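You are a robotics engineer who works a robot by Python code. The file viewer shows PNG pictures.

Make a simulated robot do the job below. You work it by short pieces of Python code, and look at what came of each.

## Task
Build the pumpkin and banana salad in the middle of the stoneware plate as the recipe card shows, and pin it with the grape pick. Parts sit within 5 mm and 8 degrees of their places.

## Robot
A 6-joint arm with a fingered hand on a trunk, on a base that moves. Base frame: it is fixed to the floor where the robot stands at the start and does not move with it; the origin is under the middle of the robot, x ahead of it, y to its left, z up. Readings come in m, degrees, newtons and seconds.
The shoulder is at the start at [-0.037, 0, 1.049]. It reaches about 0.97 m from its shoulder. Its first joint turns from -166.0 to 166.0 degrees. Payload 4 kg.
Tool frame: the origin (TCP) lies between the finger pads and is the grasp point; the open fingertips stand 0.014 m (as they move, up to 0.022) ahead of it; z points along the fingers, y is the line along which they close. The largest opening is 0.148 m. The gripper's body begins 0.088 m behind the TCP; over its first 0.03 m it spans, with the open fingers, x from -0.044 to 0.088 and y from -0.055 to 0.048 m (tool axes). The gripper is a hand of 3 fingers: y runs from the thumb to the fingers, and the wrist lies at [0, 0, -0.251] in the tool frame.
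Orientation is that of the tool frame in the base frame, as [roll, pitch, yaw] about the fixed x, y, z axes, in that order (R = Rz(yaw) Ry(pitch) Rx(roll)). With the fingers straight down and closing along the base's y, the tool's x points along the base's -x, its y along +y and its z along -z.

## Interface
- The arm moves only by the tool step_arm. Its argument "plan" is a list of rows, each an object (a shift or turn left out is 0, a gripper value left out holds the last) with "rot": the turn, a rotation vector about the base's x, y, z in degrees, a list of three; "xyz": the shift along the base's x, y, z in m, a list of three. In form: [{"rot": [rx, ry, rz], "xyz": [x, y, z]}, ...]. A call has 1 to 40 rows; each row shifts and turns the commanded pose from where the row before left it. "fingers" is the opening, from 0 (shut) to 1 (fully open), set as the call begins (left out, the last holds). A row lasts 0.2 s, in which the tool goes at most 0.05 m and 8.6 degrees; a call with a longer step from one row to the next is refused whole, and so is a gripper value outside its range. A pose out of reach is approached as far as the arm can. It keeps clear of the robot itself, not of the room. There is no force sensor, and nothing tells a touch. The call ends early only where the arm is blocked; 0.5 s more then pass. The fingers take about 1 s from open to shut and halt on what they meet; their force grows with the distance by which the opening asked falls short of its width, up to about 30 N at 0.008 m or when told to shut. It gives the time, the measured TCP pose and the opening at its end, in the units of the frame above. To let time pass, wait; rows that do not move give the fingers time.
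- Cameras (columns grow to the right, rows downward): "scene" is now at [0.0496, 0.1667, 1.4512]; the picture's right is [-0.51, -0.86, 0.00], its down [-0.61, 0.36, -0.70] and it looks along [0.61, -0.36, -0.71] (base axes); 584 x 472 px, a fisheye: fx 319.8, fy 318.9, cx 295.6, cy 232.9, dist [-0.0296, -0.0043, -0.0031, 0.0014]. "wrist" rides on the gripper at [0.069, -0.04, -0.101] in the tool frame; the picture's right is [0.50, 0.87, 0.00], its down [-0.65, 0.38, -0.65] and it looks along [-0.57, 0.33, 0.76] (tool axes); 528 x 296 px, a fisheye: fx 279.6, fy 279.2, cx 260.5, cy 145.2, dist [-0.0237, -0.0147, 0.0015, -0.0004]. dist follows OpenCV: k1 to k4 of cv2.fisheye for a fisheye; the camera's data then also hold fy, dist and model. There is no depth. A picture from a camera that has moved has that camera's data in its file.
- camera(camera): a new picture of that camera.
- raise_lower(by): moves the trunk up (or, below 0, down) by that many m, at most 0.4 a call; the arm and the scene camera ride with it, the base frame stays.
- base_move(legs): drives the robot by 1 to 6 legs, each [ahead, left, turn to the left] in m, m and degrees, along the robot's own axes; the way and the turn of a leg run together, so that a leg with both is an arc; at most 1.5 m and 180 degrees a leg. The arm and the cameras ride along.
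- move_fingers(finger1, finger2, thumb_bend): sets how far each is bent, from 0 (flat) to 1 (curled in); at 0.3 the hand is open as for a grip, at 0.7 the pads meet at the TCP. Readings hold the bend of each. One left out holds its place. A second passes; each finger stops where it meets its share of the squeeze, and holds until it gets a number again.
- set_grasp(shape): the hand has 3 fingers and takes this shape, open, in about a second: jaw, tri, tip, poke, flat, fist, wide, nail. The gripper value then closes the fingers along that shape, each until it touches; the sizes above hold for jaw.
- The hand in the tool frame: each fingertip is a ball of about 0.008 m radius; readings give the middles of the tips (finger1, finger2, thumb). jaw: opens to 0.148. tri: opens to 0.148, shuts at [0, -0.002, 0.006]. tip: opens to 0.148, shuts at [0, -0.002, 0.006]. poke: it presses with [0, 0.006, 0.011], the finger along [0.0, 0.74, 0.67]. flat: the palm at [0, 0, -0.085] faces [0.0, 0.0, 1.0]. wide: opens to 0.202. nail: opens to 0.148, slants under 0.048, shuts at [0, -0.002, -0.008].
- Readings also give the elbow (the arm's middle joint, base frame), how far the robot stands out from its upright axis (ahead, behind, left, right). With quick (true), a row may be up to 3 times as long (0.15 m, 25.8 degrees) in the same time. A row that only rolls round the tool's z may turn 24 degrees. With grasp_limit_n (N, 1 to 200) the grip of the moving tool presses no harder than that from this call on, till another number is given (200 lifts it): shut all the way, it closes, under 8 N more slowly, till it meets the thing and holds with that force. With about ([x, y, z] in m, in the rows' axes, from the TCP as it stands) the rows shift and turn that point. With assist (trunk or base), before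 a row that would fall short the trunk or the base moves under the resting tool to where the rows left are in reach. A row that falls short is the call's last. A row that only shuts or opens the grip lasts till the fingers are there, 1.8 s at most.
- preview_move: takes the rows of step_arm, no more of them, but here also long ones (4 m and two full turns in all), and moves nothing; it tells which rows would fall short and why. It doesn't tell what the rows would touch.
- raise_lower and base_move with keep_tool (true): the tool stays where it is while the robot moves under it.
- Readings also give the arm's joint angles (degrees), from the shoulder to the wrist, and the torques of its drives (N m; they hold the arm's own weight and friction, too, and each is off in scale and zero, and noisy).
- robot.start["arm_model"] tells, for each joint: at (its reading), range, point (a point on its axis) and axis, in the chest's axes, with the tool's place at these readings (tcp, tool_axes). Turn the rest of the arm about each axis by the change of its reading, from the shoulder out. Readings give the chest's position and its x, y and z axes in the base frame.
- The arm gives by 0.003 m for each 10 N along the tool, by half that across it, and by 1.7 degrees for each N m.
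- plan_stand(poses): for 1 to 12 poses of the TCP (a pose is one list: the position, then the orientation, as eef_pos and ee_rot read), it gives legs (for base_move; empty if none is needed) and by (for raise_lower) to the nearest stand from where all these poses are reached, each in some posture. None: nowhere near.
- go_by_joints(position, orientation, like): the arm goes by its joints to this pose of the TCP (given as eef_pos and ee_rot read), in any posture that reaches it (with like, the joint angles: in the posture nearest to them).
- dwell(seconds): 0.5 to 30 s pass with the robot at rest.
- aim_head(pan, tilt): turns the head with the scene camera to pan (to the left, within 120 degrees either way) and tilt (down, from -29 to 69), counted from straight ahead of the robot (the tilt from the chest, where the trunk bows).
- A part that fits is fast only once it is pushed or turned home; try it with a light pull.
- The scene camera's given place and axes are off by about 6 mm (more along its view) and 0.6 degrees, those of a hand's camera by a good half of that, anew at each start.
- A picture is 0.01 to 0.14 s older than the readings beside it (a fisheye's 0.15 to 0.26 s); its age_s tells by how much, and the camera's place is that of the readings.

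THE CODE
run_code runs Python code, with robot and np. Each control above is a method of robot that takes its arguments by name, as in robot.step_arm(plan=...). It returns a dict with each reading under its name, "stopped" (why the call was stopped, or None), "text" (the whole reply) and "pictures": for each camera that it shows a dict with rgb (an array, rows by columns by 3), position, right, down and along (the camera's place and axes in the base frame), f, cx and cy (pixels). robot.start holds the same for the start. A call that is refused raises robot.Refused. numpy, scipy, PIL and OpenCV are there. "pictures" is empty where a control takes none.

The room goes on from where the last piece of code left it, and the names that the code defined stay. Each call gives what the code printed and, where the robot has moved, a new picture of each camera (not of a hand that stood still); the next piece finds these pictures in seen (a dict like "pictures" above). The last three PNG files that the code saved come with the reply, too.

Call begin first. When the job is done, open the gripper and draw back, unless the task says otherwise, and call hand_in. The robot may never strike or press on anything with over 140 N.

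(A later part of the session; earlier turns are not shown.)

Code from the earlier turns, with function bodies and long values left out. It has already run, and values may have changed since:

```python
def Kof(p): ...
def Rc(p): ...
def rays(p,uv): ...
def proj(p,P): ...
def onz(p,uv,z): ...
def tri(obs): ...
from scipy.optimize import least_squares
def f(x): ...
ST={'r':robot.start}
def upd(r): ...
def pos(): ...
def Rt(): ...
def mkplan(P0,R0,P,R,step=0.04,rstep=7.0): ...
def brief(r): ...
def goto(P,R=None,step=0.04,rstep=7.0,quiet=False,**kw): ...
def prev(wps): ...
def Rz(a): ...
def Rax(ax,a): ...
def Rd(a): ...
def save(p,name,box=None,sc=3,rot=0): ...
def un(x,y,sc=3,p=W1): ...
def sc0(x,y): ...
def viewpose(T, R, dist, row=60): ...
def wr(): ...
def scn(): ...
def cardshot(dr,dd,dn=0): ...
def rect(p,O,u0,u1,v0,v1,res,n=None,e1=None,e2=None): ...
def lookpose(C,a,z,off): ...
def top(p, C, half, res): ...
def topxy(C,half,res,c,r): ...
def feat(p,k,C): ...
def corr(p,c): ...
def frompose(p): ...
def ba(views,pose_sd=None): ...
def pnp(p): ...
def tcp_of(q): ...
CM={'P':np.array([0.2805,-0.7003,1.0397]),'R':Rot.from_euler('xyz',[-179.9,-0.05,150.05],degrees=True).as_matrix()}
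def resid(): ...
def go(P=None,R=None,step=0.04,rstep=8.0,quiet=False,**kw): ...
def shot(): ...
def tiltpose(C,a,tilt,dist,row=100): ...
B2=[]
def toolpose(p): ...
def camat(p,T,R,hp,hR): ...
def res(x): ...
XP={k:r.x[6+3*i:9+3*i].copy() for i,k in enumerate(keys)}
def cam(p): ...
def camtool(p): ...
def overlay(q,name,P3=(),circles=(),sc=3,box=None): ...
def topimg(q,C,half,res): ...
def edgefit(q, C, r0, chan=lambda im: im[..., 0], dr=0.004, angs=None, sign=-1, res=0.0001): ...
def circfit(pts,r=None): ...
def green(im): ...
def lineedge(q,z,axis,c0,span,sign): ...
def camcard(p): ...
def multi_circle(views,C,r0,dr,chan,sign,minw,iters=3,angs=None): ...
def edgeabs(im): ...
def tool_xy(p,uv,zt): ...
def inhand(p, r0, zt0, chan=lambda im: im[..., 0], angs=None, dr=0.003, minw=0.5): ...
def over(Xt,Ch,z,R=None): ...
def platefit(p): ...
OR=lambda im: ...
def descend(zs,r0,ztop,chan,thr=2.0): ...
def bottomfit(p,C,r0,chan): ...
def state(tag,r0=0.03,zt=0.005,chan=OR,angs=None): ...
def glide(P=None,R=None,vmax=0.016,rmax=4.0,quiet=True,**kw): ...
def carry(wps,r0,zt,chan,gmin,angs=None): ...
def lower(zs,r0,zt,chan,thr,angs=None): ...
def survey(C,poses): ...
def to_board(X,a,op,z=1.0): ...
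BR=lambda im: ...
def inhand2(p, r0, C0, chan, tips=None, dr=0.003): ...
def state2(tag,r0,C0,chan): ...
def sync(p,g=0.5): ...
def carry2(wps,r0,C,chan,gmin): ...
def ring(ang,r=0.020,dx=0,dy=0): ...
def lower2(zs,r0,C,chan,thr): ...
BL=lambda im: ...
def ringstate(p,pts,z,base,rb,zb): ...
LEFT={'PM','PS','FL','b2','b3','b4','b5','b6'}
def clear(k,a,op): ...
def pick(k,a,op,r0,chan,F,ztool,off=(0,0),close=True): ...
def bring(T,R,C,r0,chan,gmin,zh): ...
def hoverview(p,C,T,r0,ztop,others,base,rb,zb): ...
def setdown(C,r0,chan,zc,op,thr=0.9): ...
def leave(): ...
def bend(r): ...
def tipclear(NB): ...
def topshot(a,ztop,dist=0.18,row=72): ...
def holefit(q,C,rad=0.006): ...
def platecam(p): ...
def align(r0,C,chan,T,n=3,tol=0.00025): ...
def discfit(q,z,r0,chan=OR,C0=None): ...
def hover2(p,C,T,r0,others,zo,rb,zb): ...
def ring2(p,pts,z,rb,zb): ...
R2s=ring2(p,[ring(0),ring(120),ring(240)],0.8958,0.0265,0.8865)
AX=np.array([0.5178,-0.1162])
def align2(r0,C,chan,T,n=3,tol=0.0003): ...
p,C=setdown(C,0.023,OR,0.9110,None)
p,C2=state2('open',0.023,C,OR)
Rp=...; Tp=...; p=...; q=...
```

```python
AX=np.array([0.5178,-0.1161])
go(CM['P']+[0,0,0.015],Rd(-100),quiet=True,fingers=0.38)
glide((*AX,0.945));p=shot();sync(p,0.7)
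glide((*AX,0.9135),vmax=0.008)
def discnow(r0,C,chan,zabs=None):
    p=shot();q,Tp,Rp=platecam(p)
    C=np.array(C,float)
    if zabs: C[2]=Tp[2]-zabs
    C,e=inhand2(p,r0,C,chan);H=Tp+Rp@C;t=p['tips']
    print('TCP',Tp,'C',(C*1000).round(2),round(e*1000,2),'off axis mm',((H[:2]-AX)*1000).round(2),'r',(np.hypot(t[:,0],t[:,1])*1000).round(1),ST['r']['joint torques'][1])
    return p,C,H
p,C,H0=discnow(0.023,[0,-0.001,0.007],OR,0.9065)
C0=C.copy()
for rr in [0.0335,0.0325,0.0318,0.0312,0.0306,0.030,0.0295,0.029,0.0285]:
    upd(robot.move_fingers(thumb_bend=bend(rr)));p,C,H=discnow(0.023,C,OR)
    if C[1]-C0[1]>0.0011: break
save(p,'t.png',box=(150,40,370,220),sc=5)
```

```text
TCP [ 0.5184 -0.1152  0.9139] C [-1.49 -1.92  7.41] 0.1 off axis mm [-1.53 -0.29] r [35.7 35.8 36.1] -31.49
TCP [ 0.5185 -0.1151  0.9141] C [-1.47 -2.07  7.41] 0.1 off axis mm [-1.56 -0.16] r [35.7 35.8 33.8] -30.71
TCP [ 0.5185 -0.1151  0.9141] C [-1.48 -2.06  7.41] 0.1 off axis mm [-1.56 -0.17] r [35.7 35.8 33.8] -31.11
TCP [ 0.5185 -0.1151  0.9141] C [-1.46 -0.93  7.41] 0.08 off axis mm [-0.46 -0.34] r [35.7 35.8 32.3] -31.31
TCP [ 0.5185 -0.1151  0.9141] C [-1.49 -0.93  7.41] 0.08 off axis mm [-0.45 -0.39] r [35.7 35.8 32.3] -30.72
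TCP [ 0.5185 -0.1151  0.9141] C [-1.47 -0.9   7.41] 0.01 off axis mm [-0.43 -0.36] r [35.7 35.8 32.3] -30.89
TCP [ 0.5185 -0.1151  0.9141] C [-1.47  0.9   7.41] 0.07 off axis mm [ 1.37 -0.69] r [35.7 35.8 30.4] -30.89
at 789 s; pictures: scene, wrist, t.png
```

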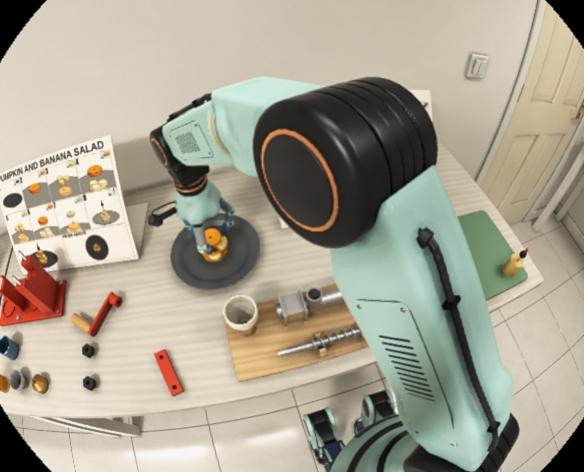

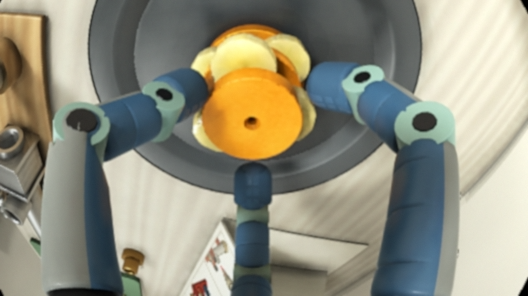

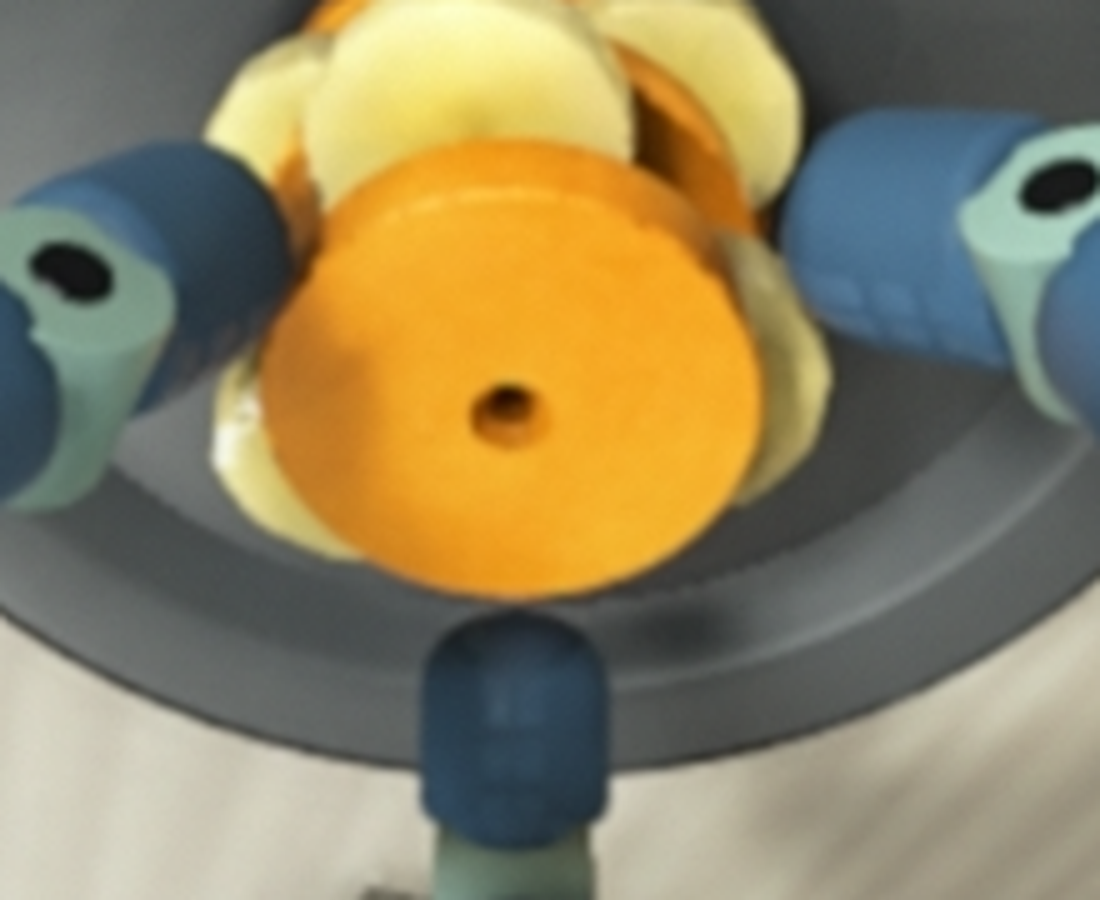

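```python
upd(robot.step_arm(plan=[{}],fingers=0.42))
glide(CM['P']+[0,0,0.03],vmax=0.008)
def topmeasure(z,r0,chan=OR,yaws=(-90,-30),dist=0.165):
    out=[]
    for a in yaws:
        p=topshot(a,z,dist);q,Tp,Rp=platecam(p);x,e=discfit(q,z,r0,chan);out.append(x[:2])
        print(a,'disc',x,round(e*1000,2),'off mm',((x[:2]-AX)*1000).round(2),'cam',q['position'])
    return p,q,np.mean(out,0)
p,q,x=topmeasure(0.9062,0.023)
R2n=ring2(p,R2s_:=[c[:2] for c in R2s],0.8958,0.023,0.9062)
topimg(q,[*AX,0.8958],0.045,0.0001).save('t.png')
```

```text
-90 disc [ 0.5189 -0.1164  0.0234] 0.11 off mm [ 1.09 -0.33] cam [ 0.5181 -0.1162  1.0705]
-30 disc [ 0.5189 -0.1157  0.0234] 0.12 off mm [1.12 0.38] cam [ 0.5166 -0.1177  1.0715]
banana [ 0.5373 -0.1159  0.8958] rel [19.6  0.2] r 19.6 ang 0.5 fit 0.47
banana [ 0.5086 -0.0975  0.8958] rel [-9.1 18.6] r 20.7 ang 116.2 fit 0.4
banana [ 0.5087 -0.1339  0.8958] rel [ -9.  -17.8] r 20.0 ang -116.8 fit 0.4
at 800 s; pictures: scene, wrist, t.png
```

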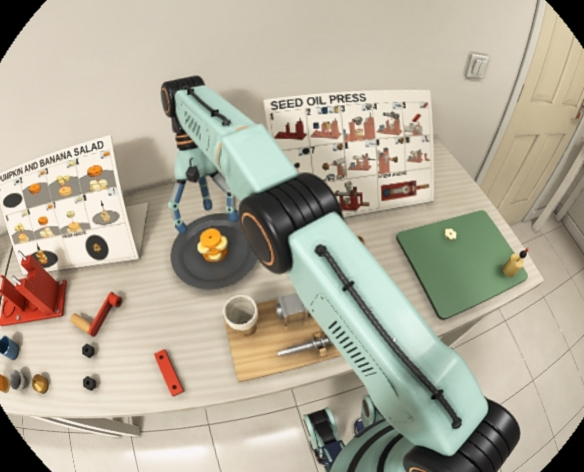

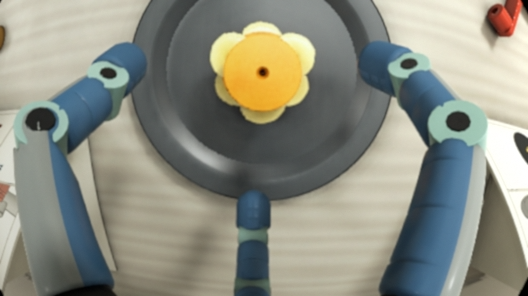

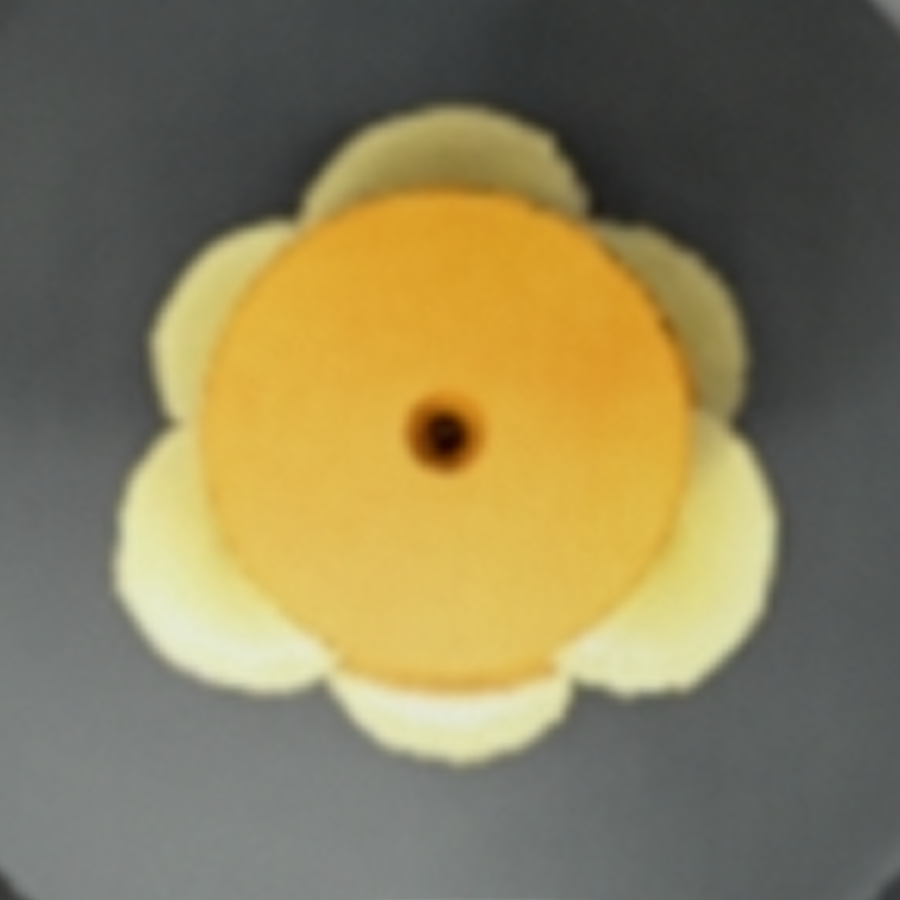

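```python
go(CM['P']+[0,0,0.015],Rd(-30),quiet=True,fingers=0.38)
glide((AX[0]+0.001,AX[1],0.945));p=shot();sync(p,0.7)
glide((AX[0]+0.001,AX[1],0.9135),vmax=0.008)
p,C,H0=discnow(0.023,[0,0,0.007],OR,0.9065)
glide(CM['P']+[-0.002,0,0]);p,C,H1=discnow(0.023,C-[0.0017,-0.001,0],OR)
for i in range(12):
    glide(CM['P']+[-0.0004,0,0]);p,C,H=discnow(0.023,C,OR)
    if H[0]-0.5*(H0[0]+H1[0])<-0.0008: break
save(p,'t.png',box=(150,40,370,220),sc=5)
```

```text
TCP [ 0.5193 -0.1165  0.9142] C [-0.38  0.58  7.74] 0.1 off axis mm [ 2.24 -0.07] r [35.1 35.4 36.6] -31.01
TCP [ 0.5173 -0.1168  0.9145] C [-1.83  1.88  7.74] 0.1 off axis mm [ 2.08 -0.  ] r [35.1 35.4 36.6] -30.14
TCP [ 0.5173 -0.1168  0.9144] C [-1.9   1.93  7.74] 0.1 off axis mm [ 2.14 -0.01] r [35.1 35.4 36.6] -30.85
TCP [ 0.5161 -0.1166  0.9144] C [-2.93  2.17  7.74] 0.07 off axis mm [ 1.99 -0.08] r [35.1 35.4 36.6] -30.19
TCP [ 0.5161 -0.1166  0.9144] C [-2.92  2.17  7.74] 0.1 off axis mm [ 2.01 -0.07] r [35.1 35.4 36.6] -30.48
TCP [ 0.5161 -0.1166  0.9144] C [-2.9   2.17  7.74] 0.1 off axis mm [ 2.   -0.07] r [35.1 35.4 36.6] -30.6
TCP [ 0.5153 -0.1163  0.9144] C [-3.89  2.44  7.74] 0.1 off axis mm [ 2.12 -0.05] r [35.1 35.4 36.6] -29.87
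TCP [ 0.5153 -0.1163  0.9144] C [-3.88  2.44  7.74] 0.1 off axis mm [ 2.16 -0.06] r [35.1 35.4 36.6] -30.31
TCP [ 0.5153 -0.1163  0.9144] C [-3.88  2.42  7.74] 0.1 off axis mm [ 2.12 -0.06] r [35.1 35.4 36.6] -30.52
TCP [ 0.514  -0.117   0.9144] C [-4.56  3.64  7.74] 0.1 off axis mm [ 2.04 -0.04] r [35.1 35.4 36.6] -30.18
TCP [ 0.514  -0.117   0.9144] C [-4.57  3.65  7.74] 0.09 off axis mm [ 2.05 -0.04] r [35.1 35.4 36.6] -30.55
TCP [ 0.514  -0.117   0.9144] C [-4.58  3.64  7.74] 0.1 off axis mm [ 2.03 -0.05] r [35.1 35.4 36.6] -30.67
TCP [ 0.513  -0.1167  0.9145] C [-5.16  3.71  7.74] 0.1 off axis mm [1.63 0.07] r [35.1 35.4 36.6] -29.92
TCP [ 0.513  -0.1167  0.9144] C [-5.16  3.71  7.74] 0.1 off axis mm [1.64 0.07] r [35.1 35.4 36.6] -30.13
at 817 s; pictures: scene, wrist, t.png
```

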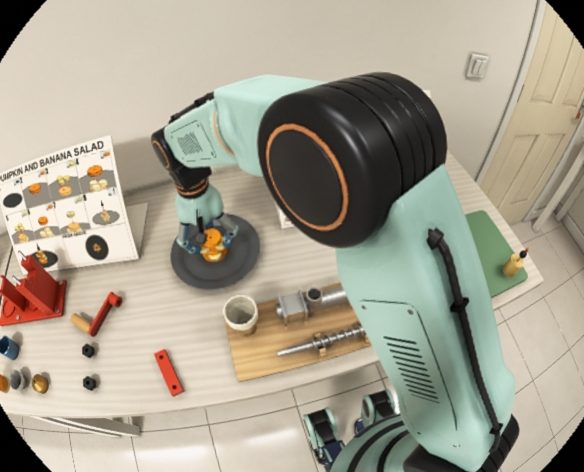

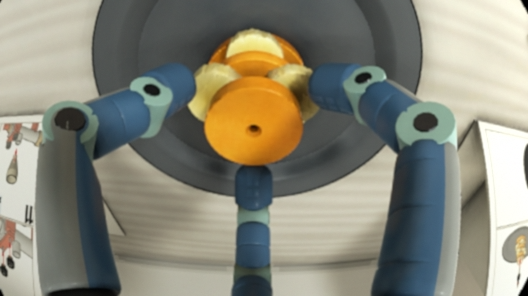

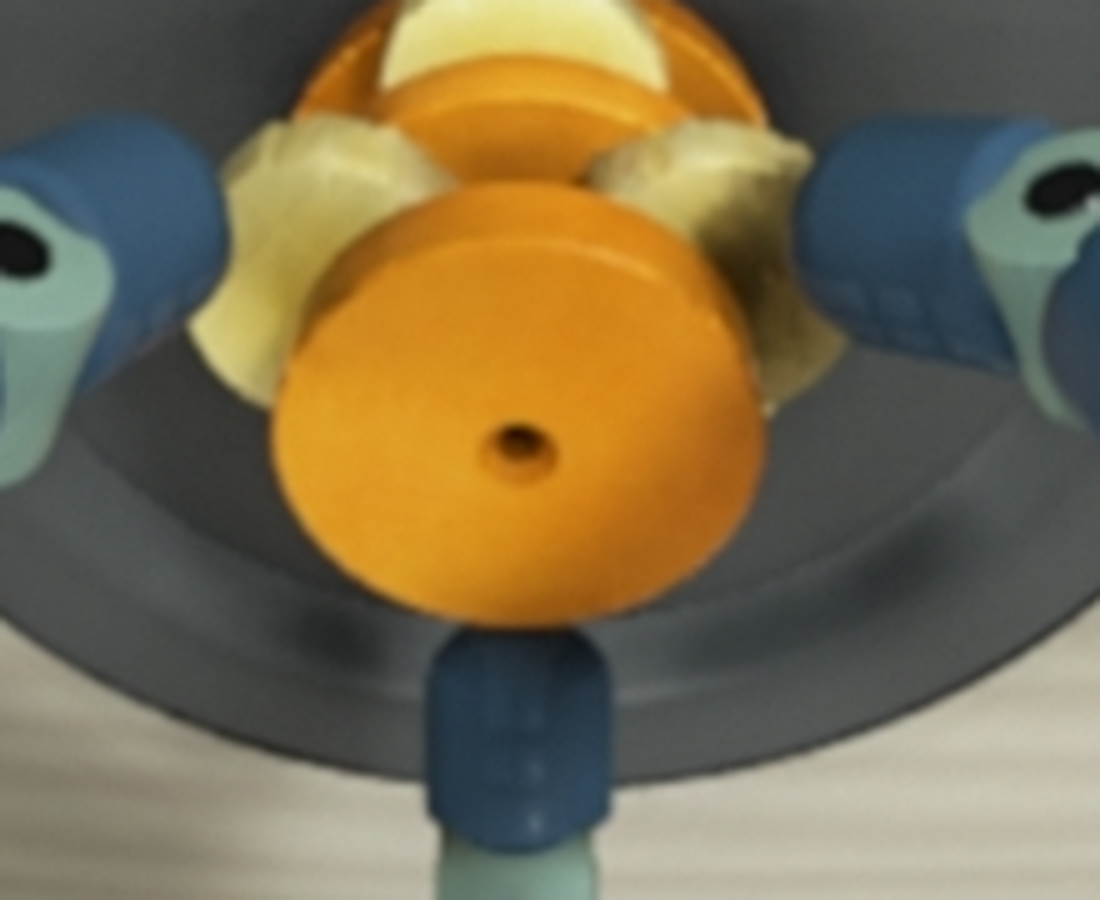

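```python
Pe=CM['P']+[-0.00025,0,0]
for i in range(3):
    glide(Pe+[0.002,0,0]);glide(Pe);p,C,H=discnow(0.023,C,OR)
    moved=H[0]-AX[0]-0.00208
    if moved<-0.00085: break
    Pe=Pe+[-0.0011-moved,0,0]
glide(Pe+[0.004,0,0]);glide(CM['P']+[0,0,0.03],vmax=0.008)
p,q,x=topmeasure(0.9062,0.023,yaws=(-30,-90))
topimg(q,[*AX,0.9062],0.045,0.0001).save('t.png')
```

```text
TCP [ 0.5126 -0.117   0.9146] C [-4.94  3.84  7.74] 0.1 off axis mm [ 1.07 -0.09] r [35.1 35.4 36.6] -30.04
-30 disc [ 0.518  -0.1159  0.0233] 0.11 off mm [0.2  0.24] cam [ 0.5168 -0.1178  1.0717]
-90 disc [ 0.5179 -0.1164  0.0235] 0.14 off mm [ 0.12 -0.34] cam [ 0.5181 -0.1159  1.0726]
at 829 s; pictures: scene, wrist, t.png
```

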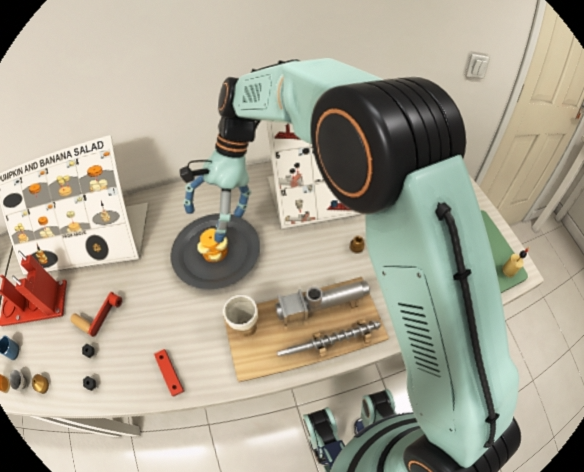

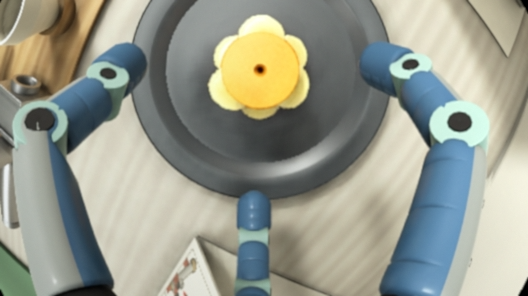

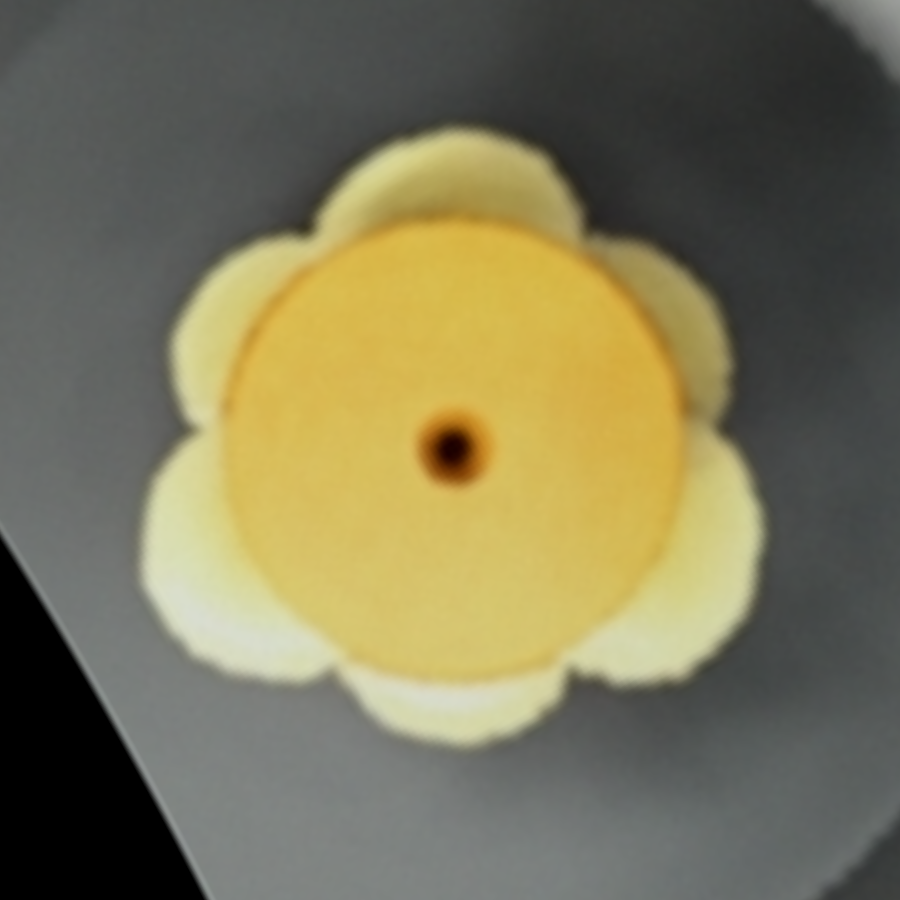

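```python
go(CM['P']+[0,0,0.02],Rd(-37),quiet=True)
go((0.45,-0.25,1.0),quiet=True);go((0.40,-0.5,1.02),quiet=True)
upd(robot.set_grasp(shape='nail'));upd(robot.step_arm(plan=[{}],fingers=0.31))
X=XP['FL'];glide((X[0],X[1],1.02),vmax=0.04);glide((X[0],X[1],0.91),vmax=0.025);p=shot();sync(p,0.7)
def flowerfit(q,C,chan=BR,skip=None):
    # centre, petal direction and size of the flower's top face, in the plane z=C[2] of q's frame
    C=np.array(C,float);angs=np.arange(0,360,3)
    if skip is not None: angs=np.array([a for a in angs if not skip(a)])
    for dr in (0.0045,0.0035):
        pt,w=edgefit(q,C,0.0158,chan,dr,angs=angs);pt=pt[w>0.3*np.median(w)]
        best=None
        for ph0 in (0,20,40):
            def f(x):
                cs=x[:2]+x[3]*np.stack([np.cos(x[2]+np.arange(6)*np.pi/3),np.sin(x[2]+np.arange(6)*np.pi/3)],1)
                return np.r_[np.linalg.norm(pt[:,None,:2]-cs,axis=2).min(1)-x[4],(x[3]-0.0100)*0.5,(x[4]-0.0072)*0.5]
            s=least_squares(f,[C[0],C[1],np.radians(ph0),0.01,0.0072],loss='cauchy',f_scale=0.0003,x_scale=[.001,.001,.1,.001,.001])
            if best is None or s.cost<best.cost: best=s
        C[:2]=best.x[:2]
    return C,(np.degrees(best.x[2])+30)%60-30,best.x[3:],np.median(np.abs(best.fun))
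for pp in [B2[1],B2[4],B2[9],p]: print(flowerfit(cam(pp),[X[0],X[1],0.8686]))
save(p,'t.png')
```

```text
(array([ 0.4049, -0.6733,  0.8686]), np.float64(23.0352497371856), array([0.0092, 0.0077]), np.float64(0.00014029090550237789))
(array([ 0.4049, -0.6729,  0.8686]), np.float64(22.932507993071987), array([0.0094, 0.0075]), np.float64(0.00013271964351968188))
(array([ 0.4049, -0.6723,  0.8686]), np.float64(23.27991074429412), array([0.0094, 0.0076]), np.float64(0.00017710344046682844))
(array([ 0.4055, -0.6729,  0.8686]), np.float64(22.99089639215166), array([0.0097, 0.0072]), np.float64(7.585509062286565e-05))
at 842 s; pictures: scene, wrist, t.png
```

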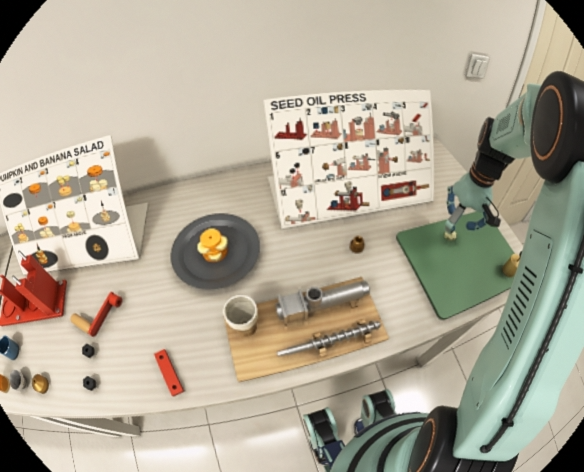

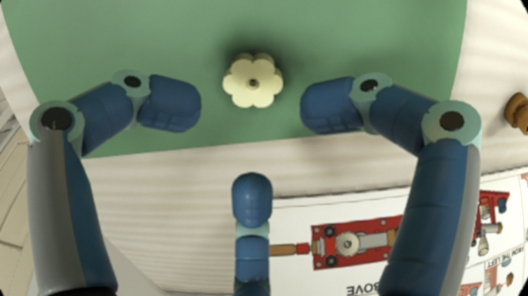

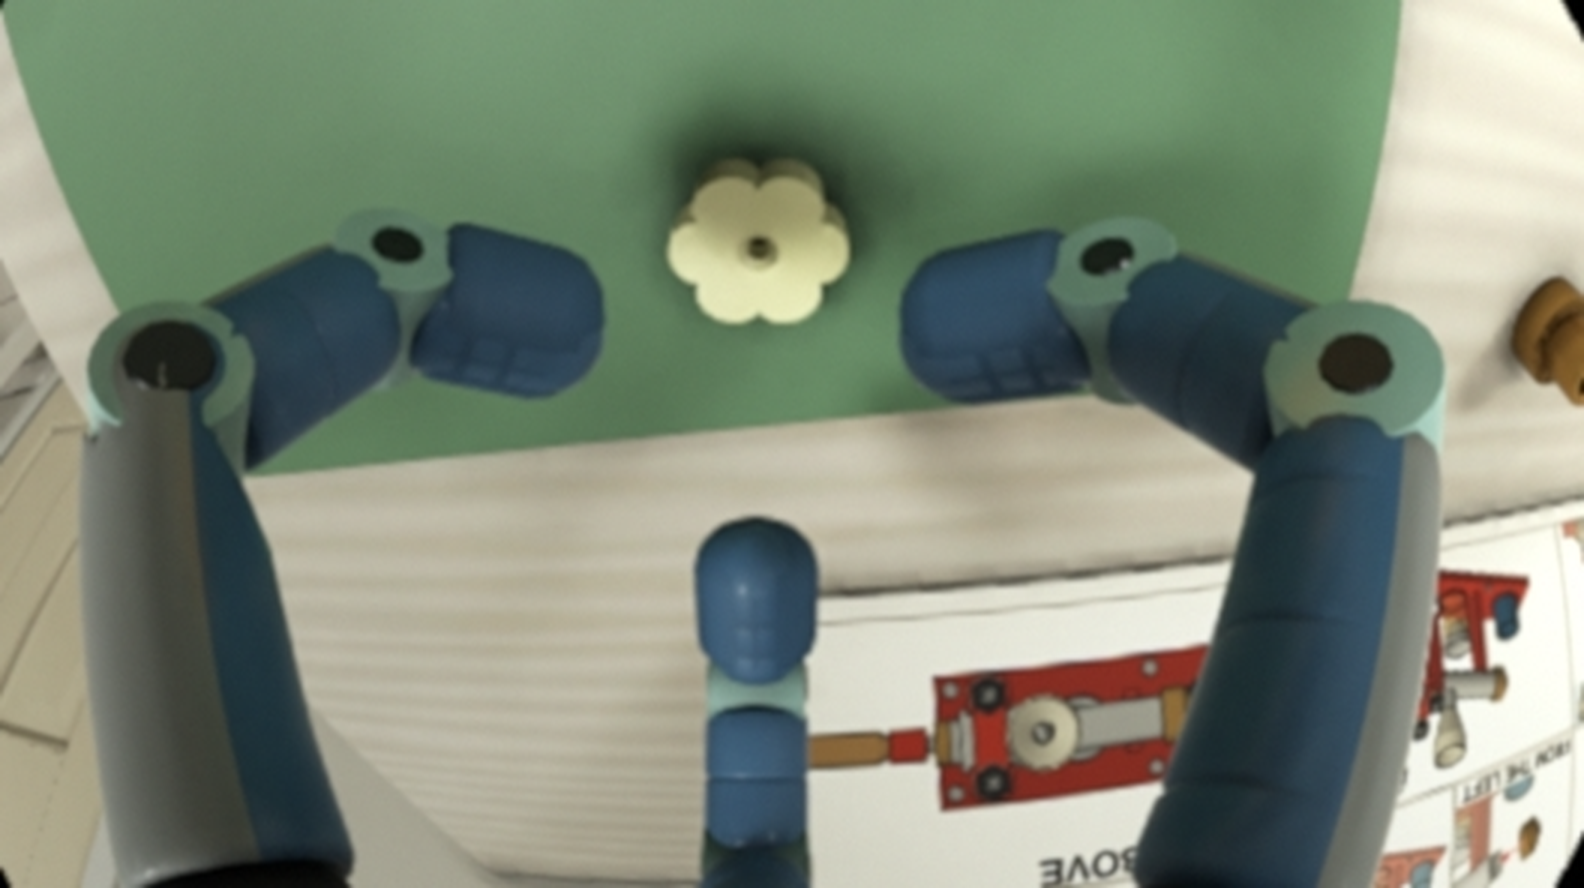

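```python
def flhand(p,C):
    return flowerfit(camtool(p),C,skip=lambda a:min(abs((a-b+180)%360-180) for b in (30,270))<22)
def statef(tag,C,z=None):
    p=shot();C=np.array(C,float)
    if z is not None: C[2]=z
    C,ph,sz,e=flhand(p,C);t=p['tips'];tq=ST['r']['joint torques']
    print(tag,'t',ST['r']['clock'],'C',(C*1000).round(2),'ph %.1f'%ph,'size %.2f'%(sz.sum()*1000),round(e*1000,2),'gap',ST['r']['finger_gap'],'r',(np.hypot(t[:,0],t[:,1])*1000).round(1),'z',(t[:,2]*1000).round(1),'res',resid()[0].round(1),tq[1]);return p,C,ph
glide((0.4050,-0.6729,0.872),vmax=0.008)
p,C,ph=statef('pre',[0,0,0.872-0.8686]);t0=ST['r']['joint torques'][1]
for z in [0.868,0.866,0.8648,0.8636,0.8624,0.8612,0.860,0.8588]:
    glide((CM['P'][0],CM['P'][1],z));p,C,ph=statef(str(z),C,z-0.8686);tq=ST['r']['joint torques'][1];t0=min(t0,tq)
    if tq-t0>1.0: break
save(p,'t.png',box=(130,40,390,240),sc=5)
```

```text
pre t 844.3 C [-0.29  0.16  3.4 ] ph -0.1 size 16.66 0.06 gap 0.0475 r [30.5 30.8 30.7] z [-9.6 -9.3 -7.8] res [ 0.2 -0.8 -0.2] -26.78
0.868 t 845.4 C [-0.42  0.33 -0.6 ] ph 0.0 size 16.69 0.06 gap 0.0475 r [30.5 30.8 30.7] z [-9.6 -9.3 -7.8] res [ 1.1 -0.5  0.2] -27.02
0.866 t 846.5 C [-0.03  0.23 -2.6 ] ph -0.0 size 16.58 0.06 gap 0.0475 r [30.5 30.8 30.7] z [-9.6 -9.3 -7.8] res [-0.8 -0.7  0.4] -27.29
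0.8648 t 847.4 C [ 0.09  0.18 -3.8 ] ph -0.1 size 16.58 0.06 gap 0.0475 r [30.5 30.8 30.7] z [-9.6 -9.3 -7.8] res [-0.3 -0.4  0.5] -27.25
0.8636 t 848.4 C [-0.59  0.49 -5.  ] ph -0.1 size 16.71 0.08 gap 0.0475 r [30.5 30.8 30.7] z [-9.6 -9.3 -7.8] res [-0.9  1.   0.2] -27.35
0.8624 t 849.4 C [-0.36  0.4  -6.2 ] ph -0.1 size 16.66 0.06 gap 0.0475 r [30.5 30.8 30.7] z [-9.6 -9.3 -7.8] res [ 0.1  0.  -0.3] -26.85
0.8612 t 850.4 C [-0.27  0.37 -7.4 ] ph -0.0 size 16.63 0.08 gap 0.0475 r [30.5 30.8 30.7] z [-9.6 -9.3 -7.8] res [ 0.4  0.3 -0.5] -27.33
0.86 t 851.4 C [-0.16  0.3  -8.6 ] ph 0.0 size 16.60 0.07 gap 0.0475 r [30.5 30.8 30.7] z [-9.6 -9.3 -7.8] res [-0.4  0.   1.3] -27.19
0.8588 t 852.3 C [ 0.37  0.15 -9.8 ] ph -0.1 size 16.48 0.08 gap 0.0475 r [30.5 30.8 30.7] z [-9.6 -9.3 -7.8] res [0.2 1.6 0.5] -25.97
at 852 s; pictures: scene, wrist, t.png
```

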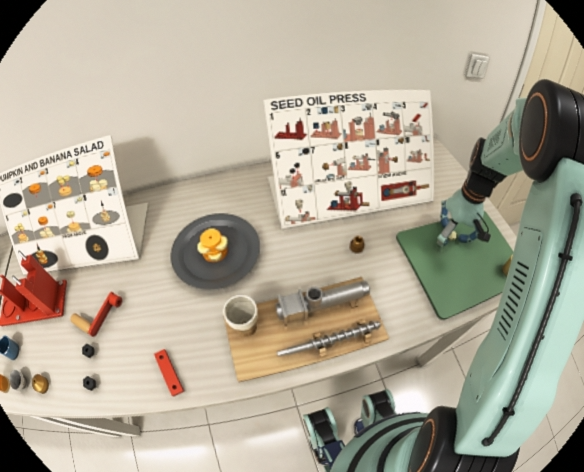

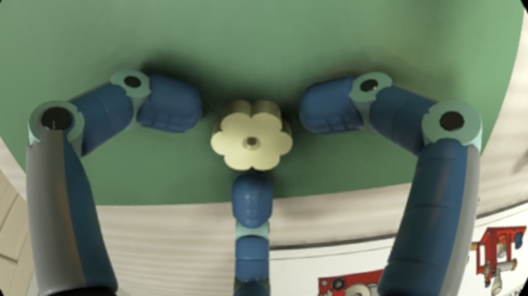

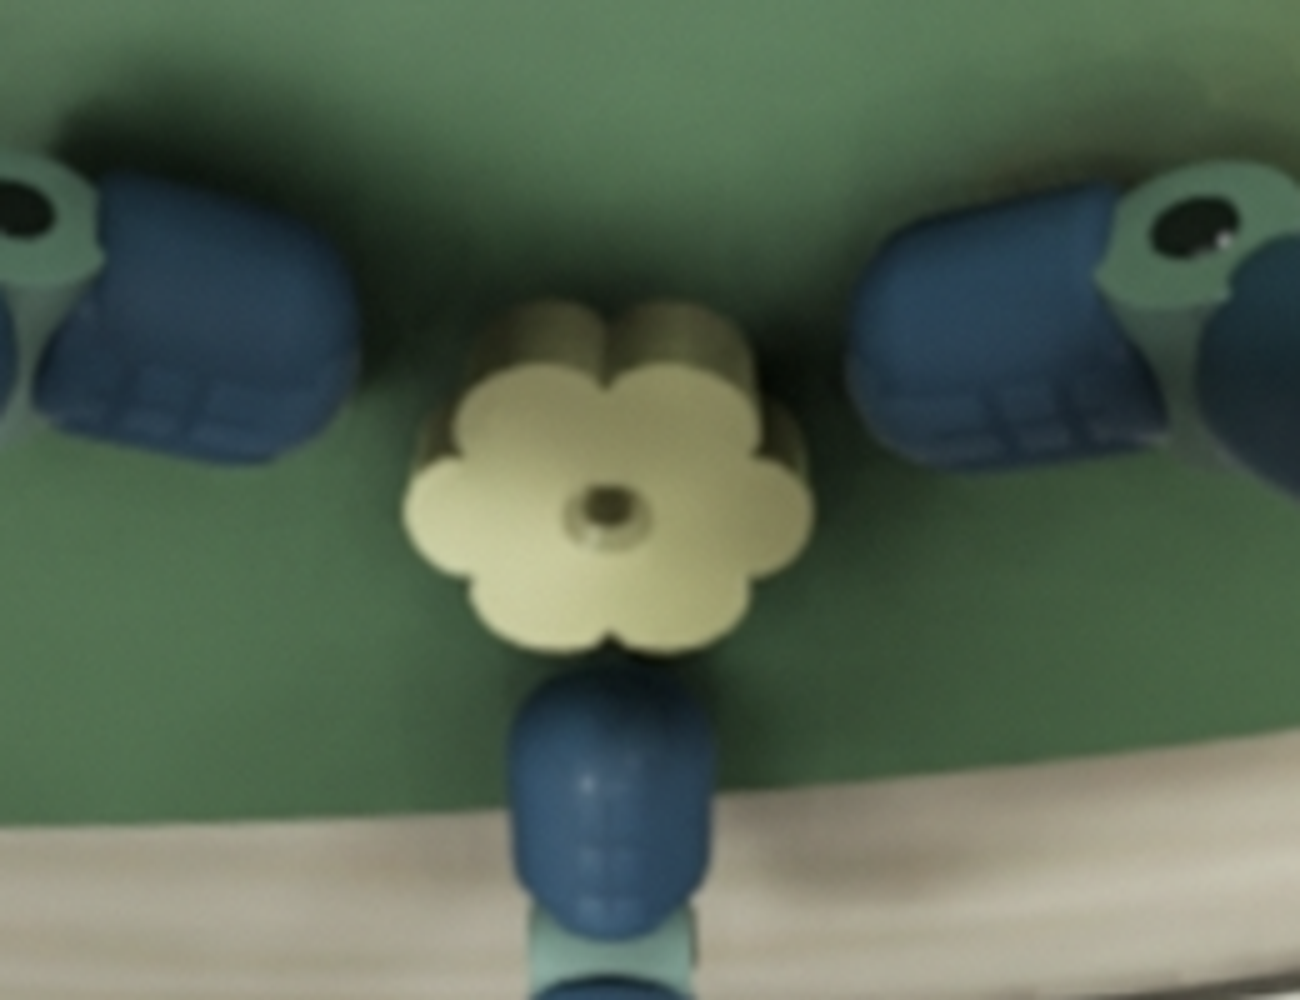

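```python
C[2]=-0.009
upd(robot.step_arm(plan=[{}],fingers=0.0,grasp_limit_n=4));p,C,ph=statef('shut',C)
save(p,'t0.png',box=(130,40,390,240),sc=4)
glide(CM['P']+[0,0,0.007],vmax=0.004)
for i in range(2):
    p,C,ph=statef('rest',C);robot.dwell(seconds=2)
for i in range(2):
    upd(robot.step_arm(plan=[{'xyz':[-0.012,0,0]},{'xyz':[0.012,0,0]}]*2));p,C,ph=statef('shake',C)
save(p,'t.png',box=(130,40,390,240),sc=5)
```

```text
shut t 853.5 C [-0.    0.18 -9.  ] ph -0.2 size 16.58 0.07 gap 0.03 r [21.4 22.4 23.9] z [-8.3 -8.2 -8.8] res [0.3 1.7 0.2] -26.02
rest t 855.3 C [-0.11 -0.79 -9.  ] ph -0.9 size 16.74 0.08 gap 0.0286 r [22.2 21.4 22.9] z [-7.7 -8.  -7.7] res [ 1.1 -0.7  0.2] -26.91
rest t 857.9 C [-0.43 -0.99 -9.  ] ph -0.5 size 16.68 0.08 gap 0.0289 r [20.8 21.4 24.3] z [-8.2 -8.  -8. ] res [ 1.1 -0.7  0.2] -26.84
shake t 861.7 C [-0.22 -1.11 -9.  ] ph 0.9 size 16.45 0.13 gap 0.0282 r [21.6 21.4 22.7] z [-7.3 -8.  -8.4] res [1.4 0.6 0.2] -27.27
shake t 863.5 C [-0.2  -0.97 -9.  ] ph 0.3 size 16.84 0.08 gap 0.0287 r [21.6 20.8 22.7] z [-7.3 -9.  -8.4] res [-0.3  0.3  1.1] -26.72
at 863 s; pictures: scene, wrist, t0.png, t.png
```

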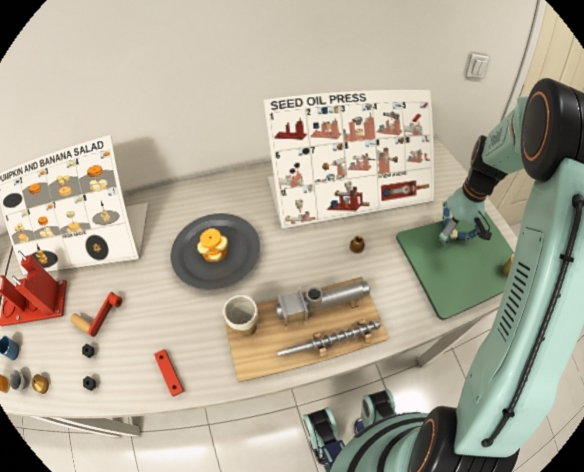

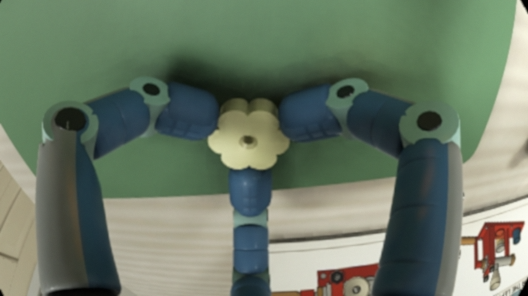

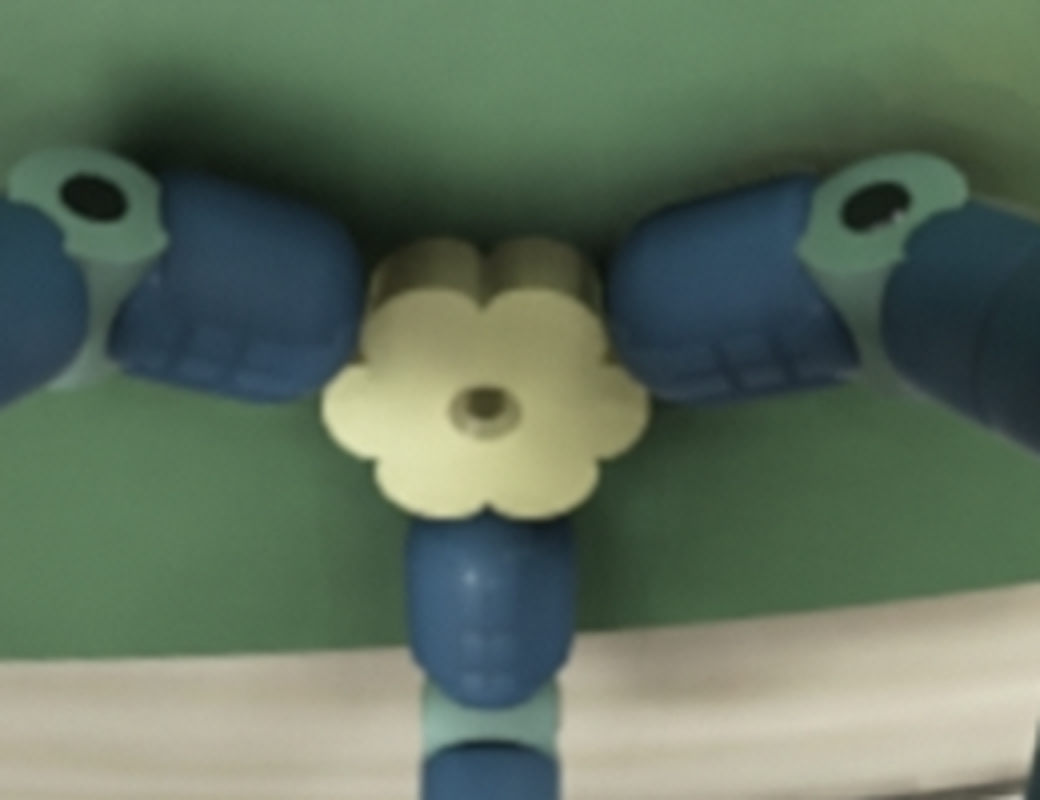

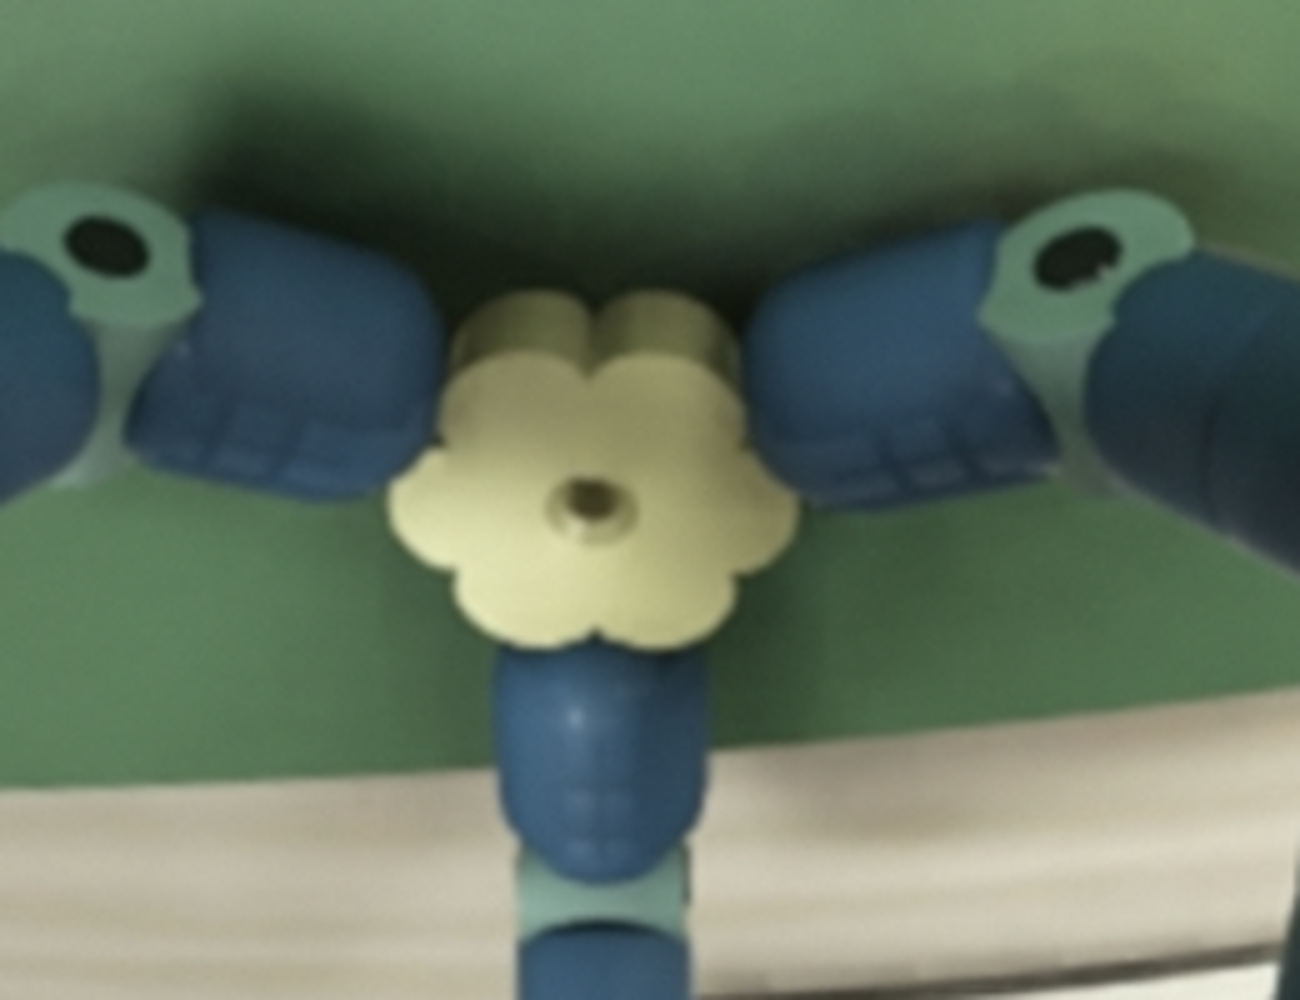

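```python
def carryf(wps,C):
    for w in wps:
        P,R=w if len(w)==2 else (w,None)
        glide(P,R);p,C,ph=statef(str(np.round(P,3)),C);sync(p,0.4)
        if ST['r']['finger_gap']<0.02: raise RuntimeError('lost')
    return p,C,ph
p,C,ph=carryf([(CM['P'][0],CM['P'][1],0.915),(0.44,-0.55,0.915),((0.455,-0.27,0.93),Rd(-60))],C)
p,C,ph=carryf([tuple(over(AX,C,0.93))],C)
glide(over(AX,C,0.913),vmax=0.008)
for i in range(3):
    p,C,ph=statef('hover',C);q,Tp,Rp=platecam(p);H=Tp+Rp@C;print(Tp,'off mm',((H[:2]-AX)*1000).round(2),'PS seen',discfit(q,0.9062,0.023))
overlay(q,'t.png',[H],[([*AX,0.9062],0.023),(H,0.017)],sc=5,box=(130,20,390,220))
```

```text
[ 0.405 -0.673  0.915] t 865.7 C [-0.02 -0.89 -9.  ] ph -1.5 size 16.72 0.11 gap 0.0286 r [21.6 21.7 22.7] z [-7.3 -7.8 -8.4] res [0.6 1.  0.3] -25.63
[ 0.44  -0.55   0.915] t 868.7 C [-0.1  -0.99 -9.  ] ph -2.1 size 16.36 0.08 gap 0.0283 r [21.6 20.8 23.6] z [-7.3 -9.  -9.8] res [ 0.6 -1.   0.8] -23.86
[ 0.455 -0.27   0.93 ] t 873.8 C [-0.05 -1.31 -9.  ] ph -0.6 size 16.59 0.09 gap 0.0282 r [21.6 22.  23.5] z [-7.3 -8.1 -7.9] res [-0.4  0.   0.2] -23.81
[ 0.519 -0.115  0.93 ] t 877.6 C [-0.05 -1.34 -9.  ] ph -0.8 size 16.65 0.08 gap 0.0282 r [21.6 22.  23.5] z [-7.3 -8.1 -7.9] res [-1.4  0.2  1.1] -30.71
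hover t 879.7 C [-0.14 -1.09 -9.  ] ph -1.1 size 16.75 0.07 gap 0.0285 r [21.6 22.  23.5] z [-7.3 -8.1 -7.9] res [-0.3 -0.  -1.2] -30.97
[ 0.5201 -0.1158  0.9129] off mm [ 1.32 -0.32] PS seen (array([ 0.5159, -0.1155,  0.023 ]), np.float64(0.0005590599937224348))
hover t 880.2 C [-0.15 -1.1  -9.  ] ph -1.1 size 16.75 0.07 gap 0.0285 r [21.6 22.  23.5] z [-7.3 -8.1 -7.9] res [-0.3 -0.  -1.1] -30.71
[ 0.52   -0.1158  0.913 ] off mm [ 1.29 -0.36] PS seen (array([ 0.5158, -0.1148,  0.0229]), np.float64(0.0004319305578836252))
hover t 880.7 C [-0.14 -1.1  -9.  ] ph -1.1 size 16.75 0.07 gap 0.0285 r [21.6 22.  23.5] z [-7.3 -8.1 -7.9] res [-0.3 -0.  -1.1] -31.13
[ 0.5201 -0.1158  0.913 ] off mm [ 1.3  -0.34] PS seen (array([ 0.5166, -0.1148,  0.0229]), np.float64(0.0004016269305877028))
at 881 s; pictures: scene, wrist, t.png
```

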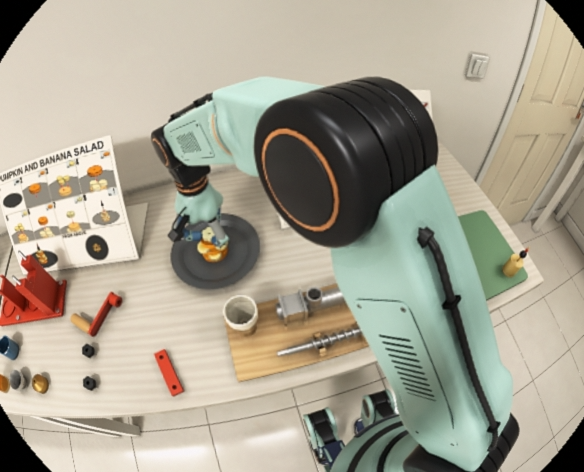

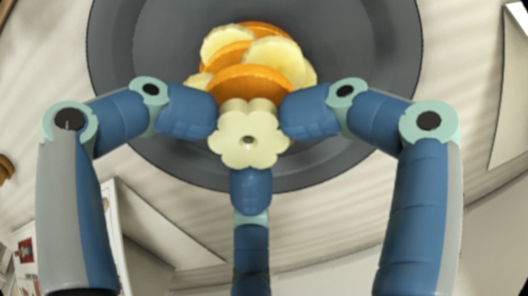

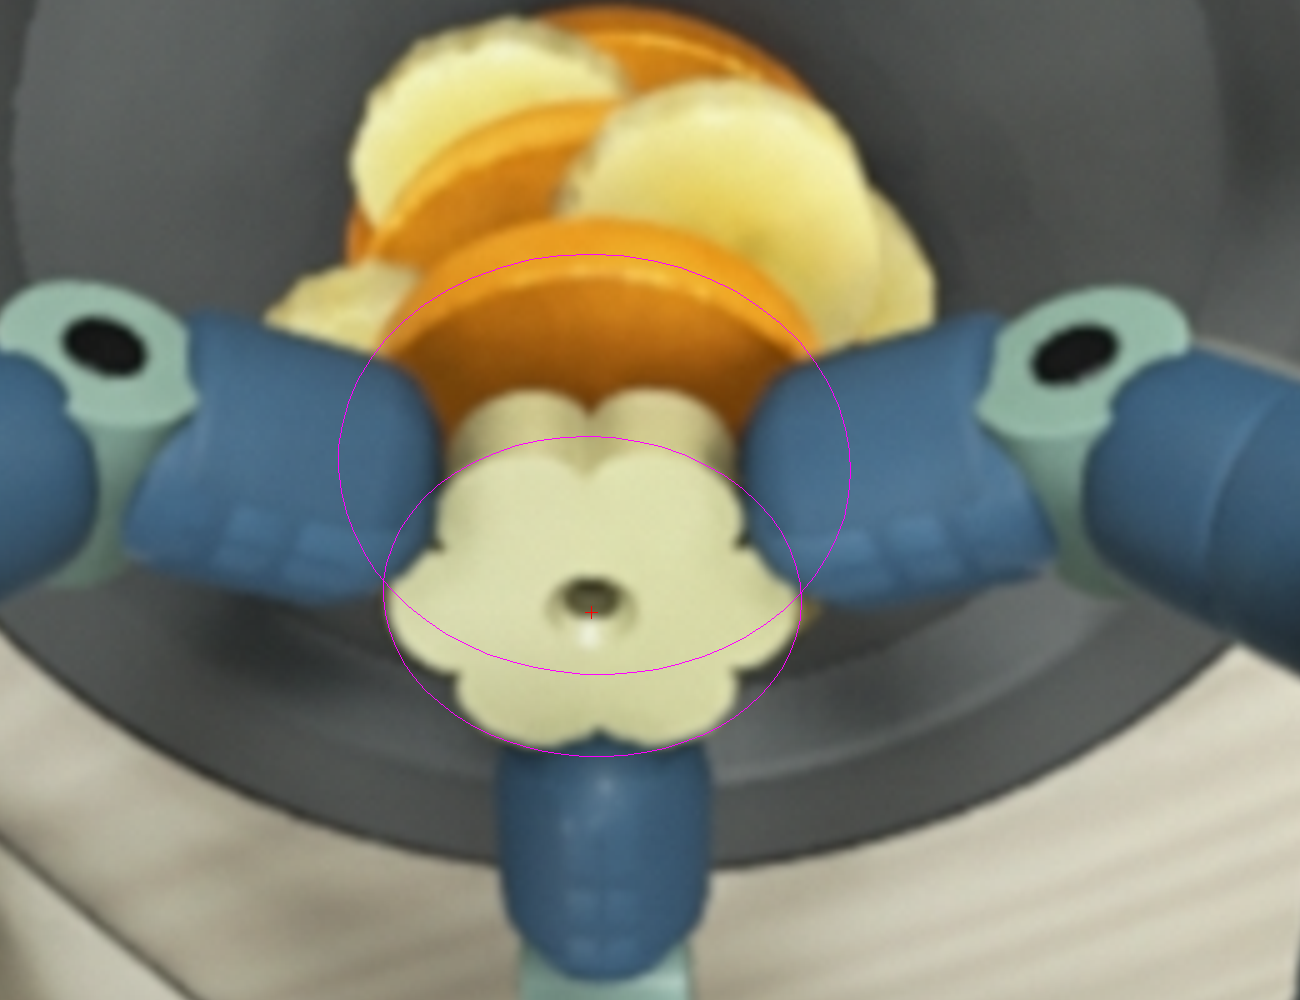

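```python
err=H[:2]-AX;t0=-1e9;t0=None
for z in [0.910,0.9085,0.9073,0.9061,0.9049,0.9037]:
    glide((CM['P'][0]-err[0]*0.8,CM['P'][1]-err[1]*0.8,z),vmax=0.008)
    p,C,ph=statef(str(z),C);q,Tp,Rp=platecam(p);H=Tp+Rp@C;err=H[:2]-AX;print('   ',Tp,'off mm',(err*1000).round(2))
    tq=ST['r']['joint torques'][1];t0=tq if t0 is None else min(t0,tq)
    if tq-t0>0.9: break
print(tq-t0)
save(p,'t.png',box=(130,20,390,220),sc=5)
```

```text
0.91 t 882.2 C [-0.16 -1.1  -9.  ] ph -1.3 size 16.76 0.1 gap 0.0285 r [21.6 22.  23.5] z [-7.3 -8.1 -7.9] res [ 0.5  0.2 -1.8] -31.06
    [ 0.5183 -0.1153  0.9102] off mm [-0.43  0.14]
0.9085 t 883.2 C [-0.49 -1.21 -9.  ] ph -1.3 size 16.74 0.19 gap 0.0286 r [21.2 22.  23.5] z [-8.4 -8.1 -7.9] res [ 0.7 -0.8 -1.4] -31.25
    [ 0.5184 -0.1152  0.9086] off mm [-0.29 -0.14]
0.9073 t 884.1 C [-0.49 -1.01 -9.  ] ph -1.1 size 16.75 0.11 gap 0.0287 r [21.2 22.  23.5] z [-8.4 -8.1 -7.9] res [ 0.2 -0.3  0. ] -30.16
    [ 0.5184 -0.1154  0.908 ] off mm [-0.14 -0.17]
1.0899999999999999
at 884 s; pictures: scene, wrist, t.png
```

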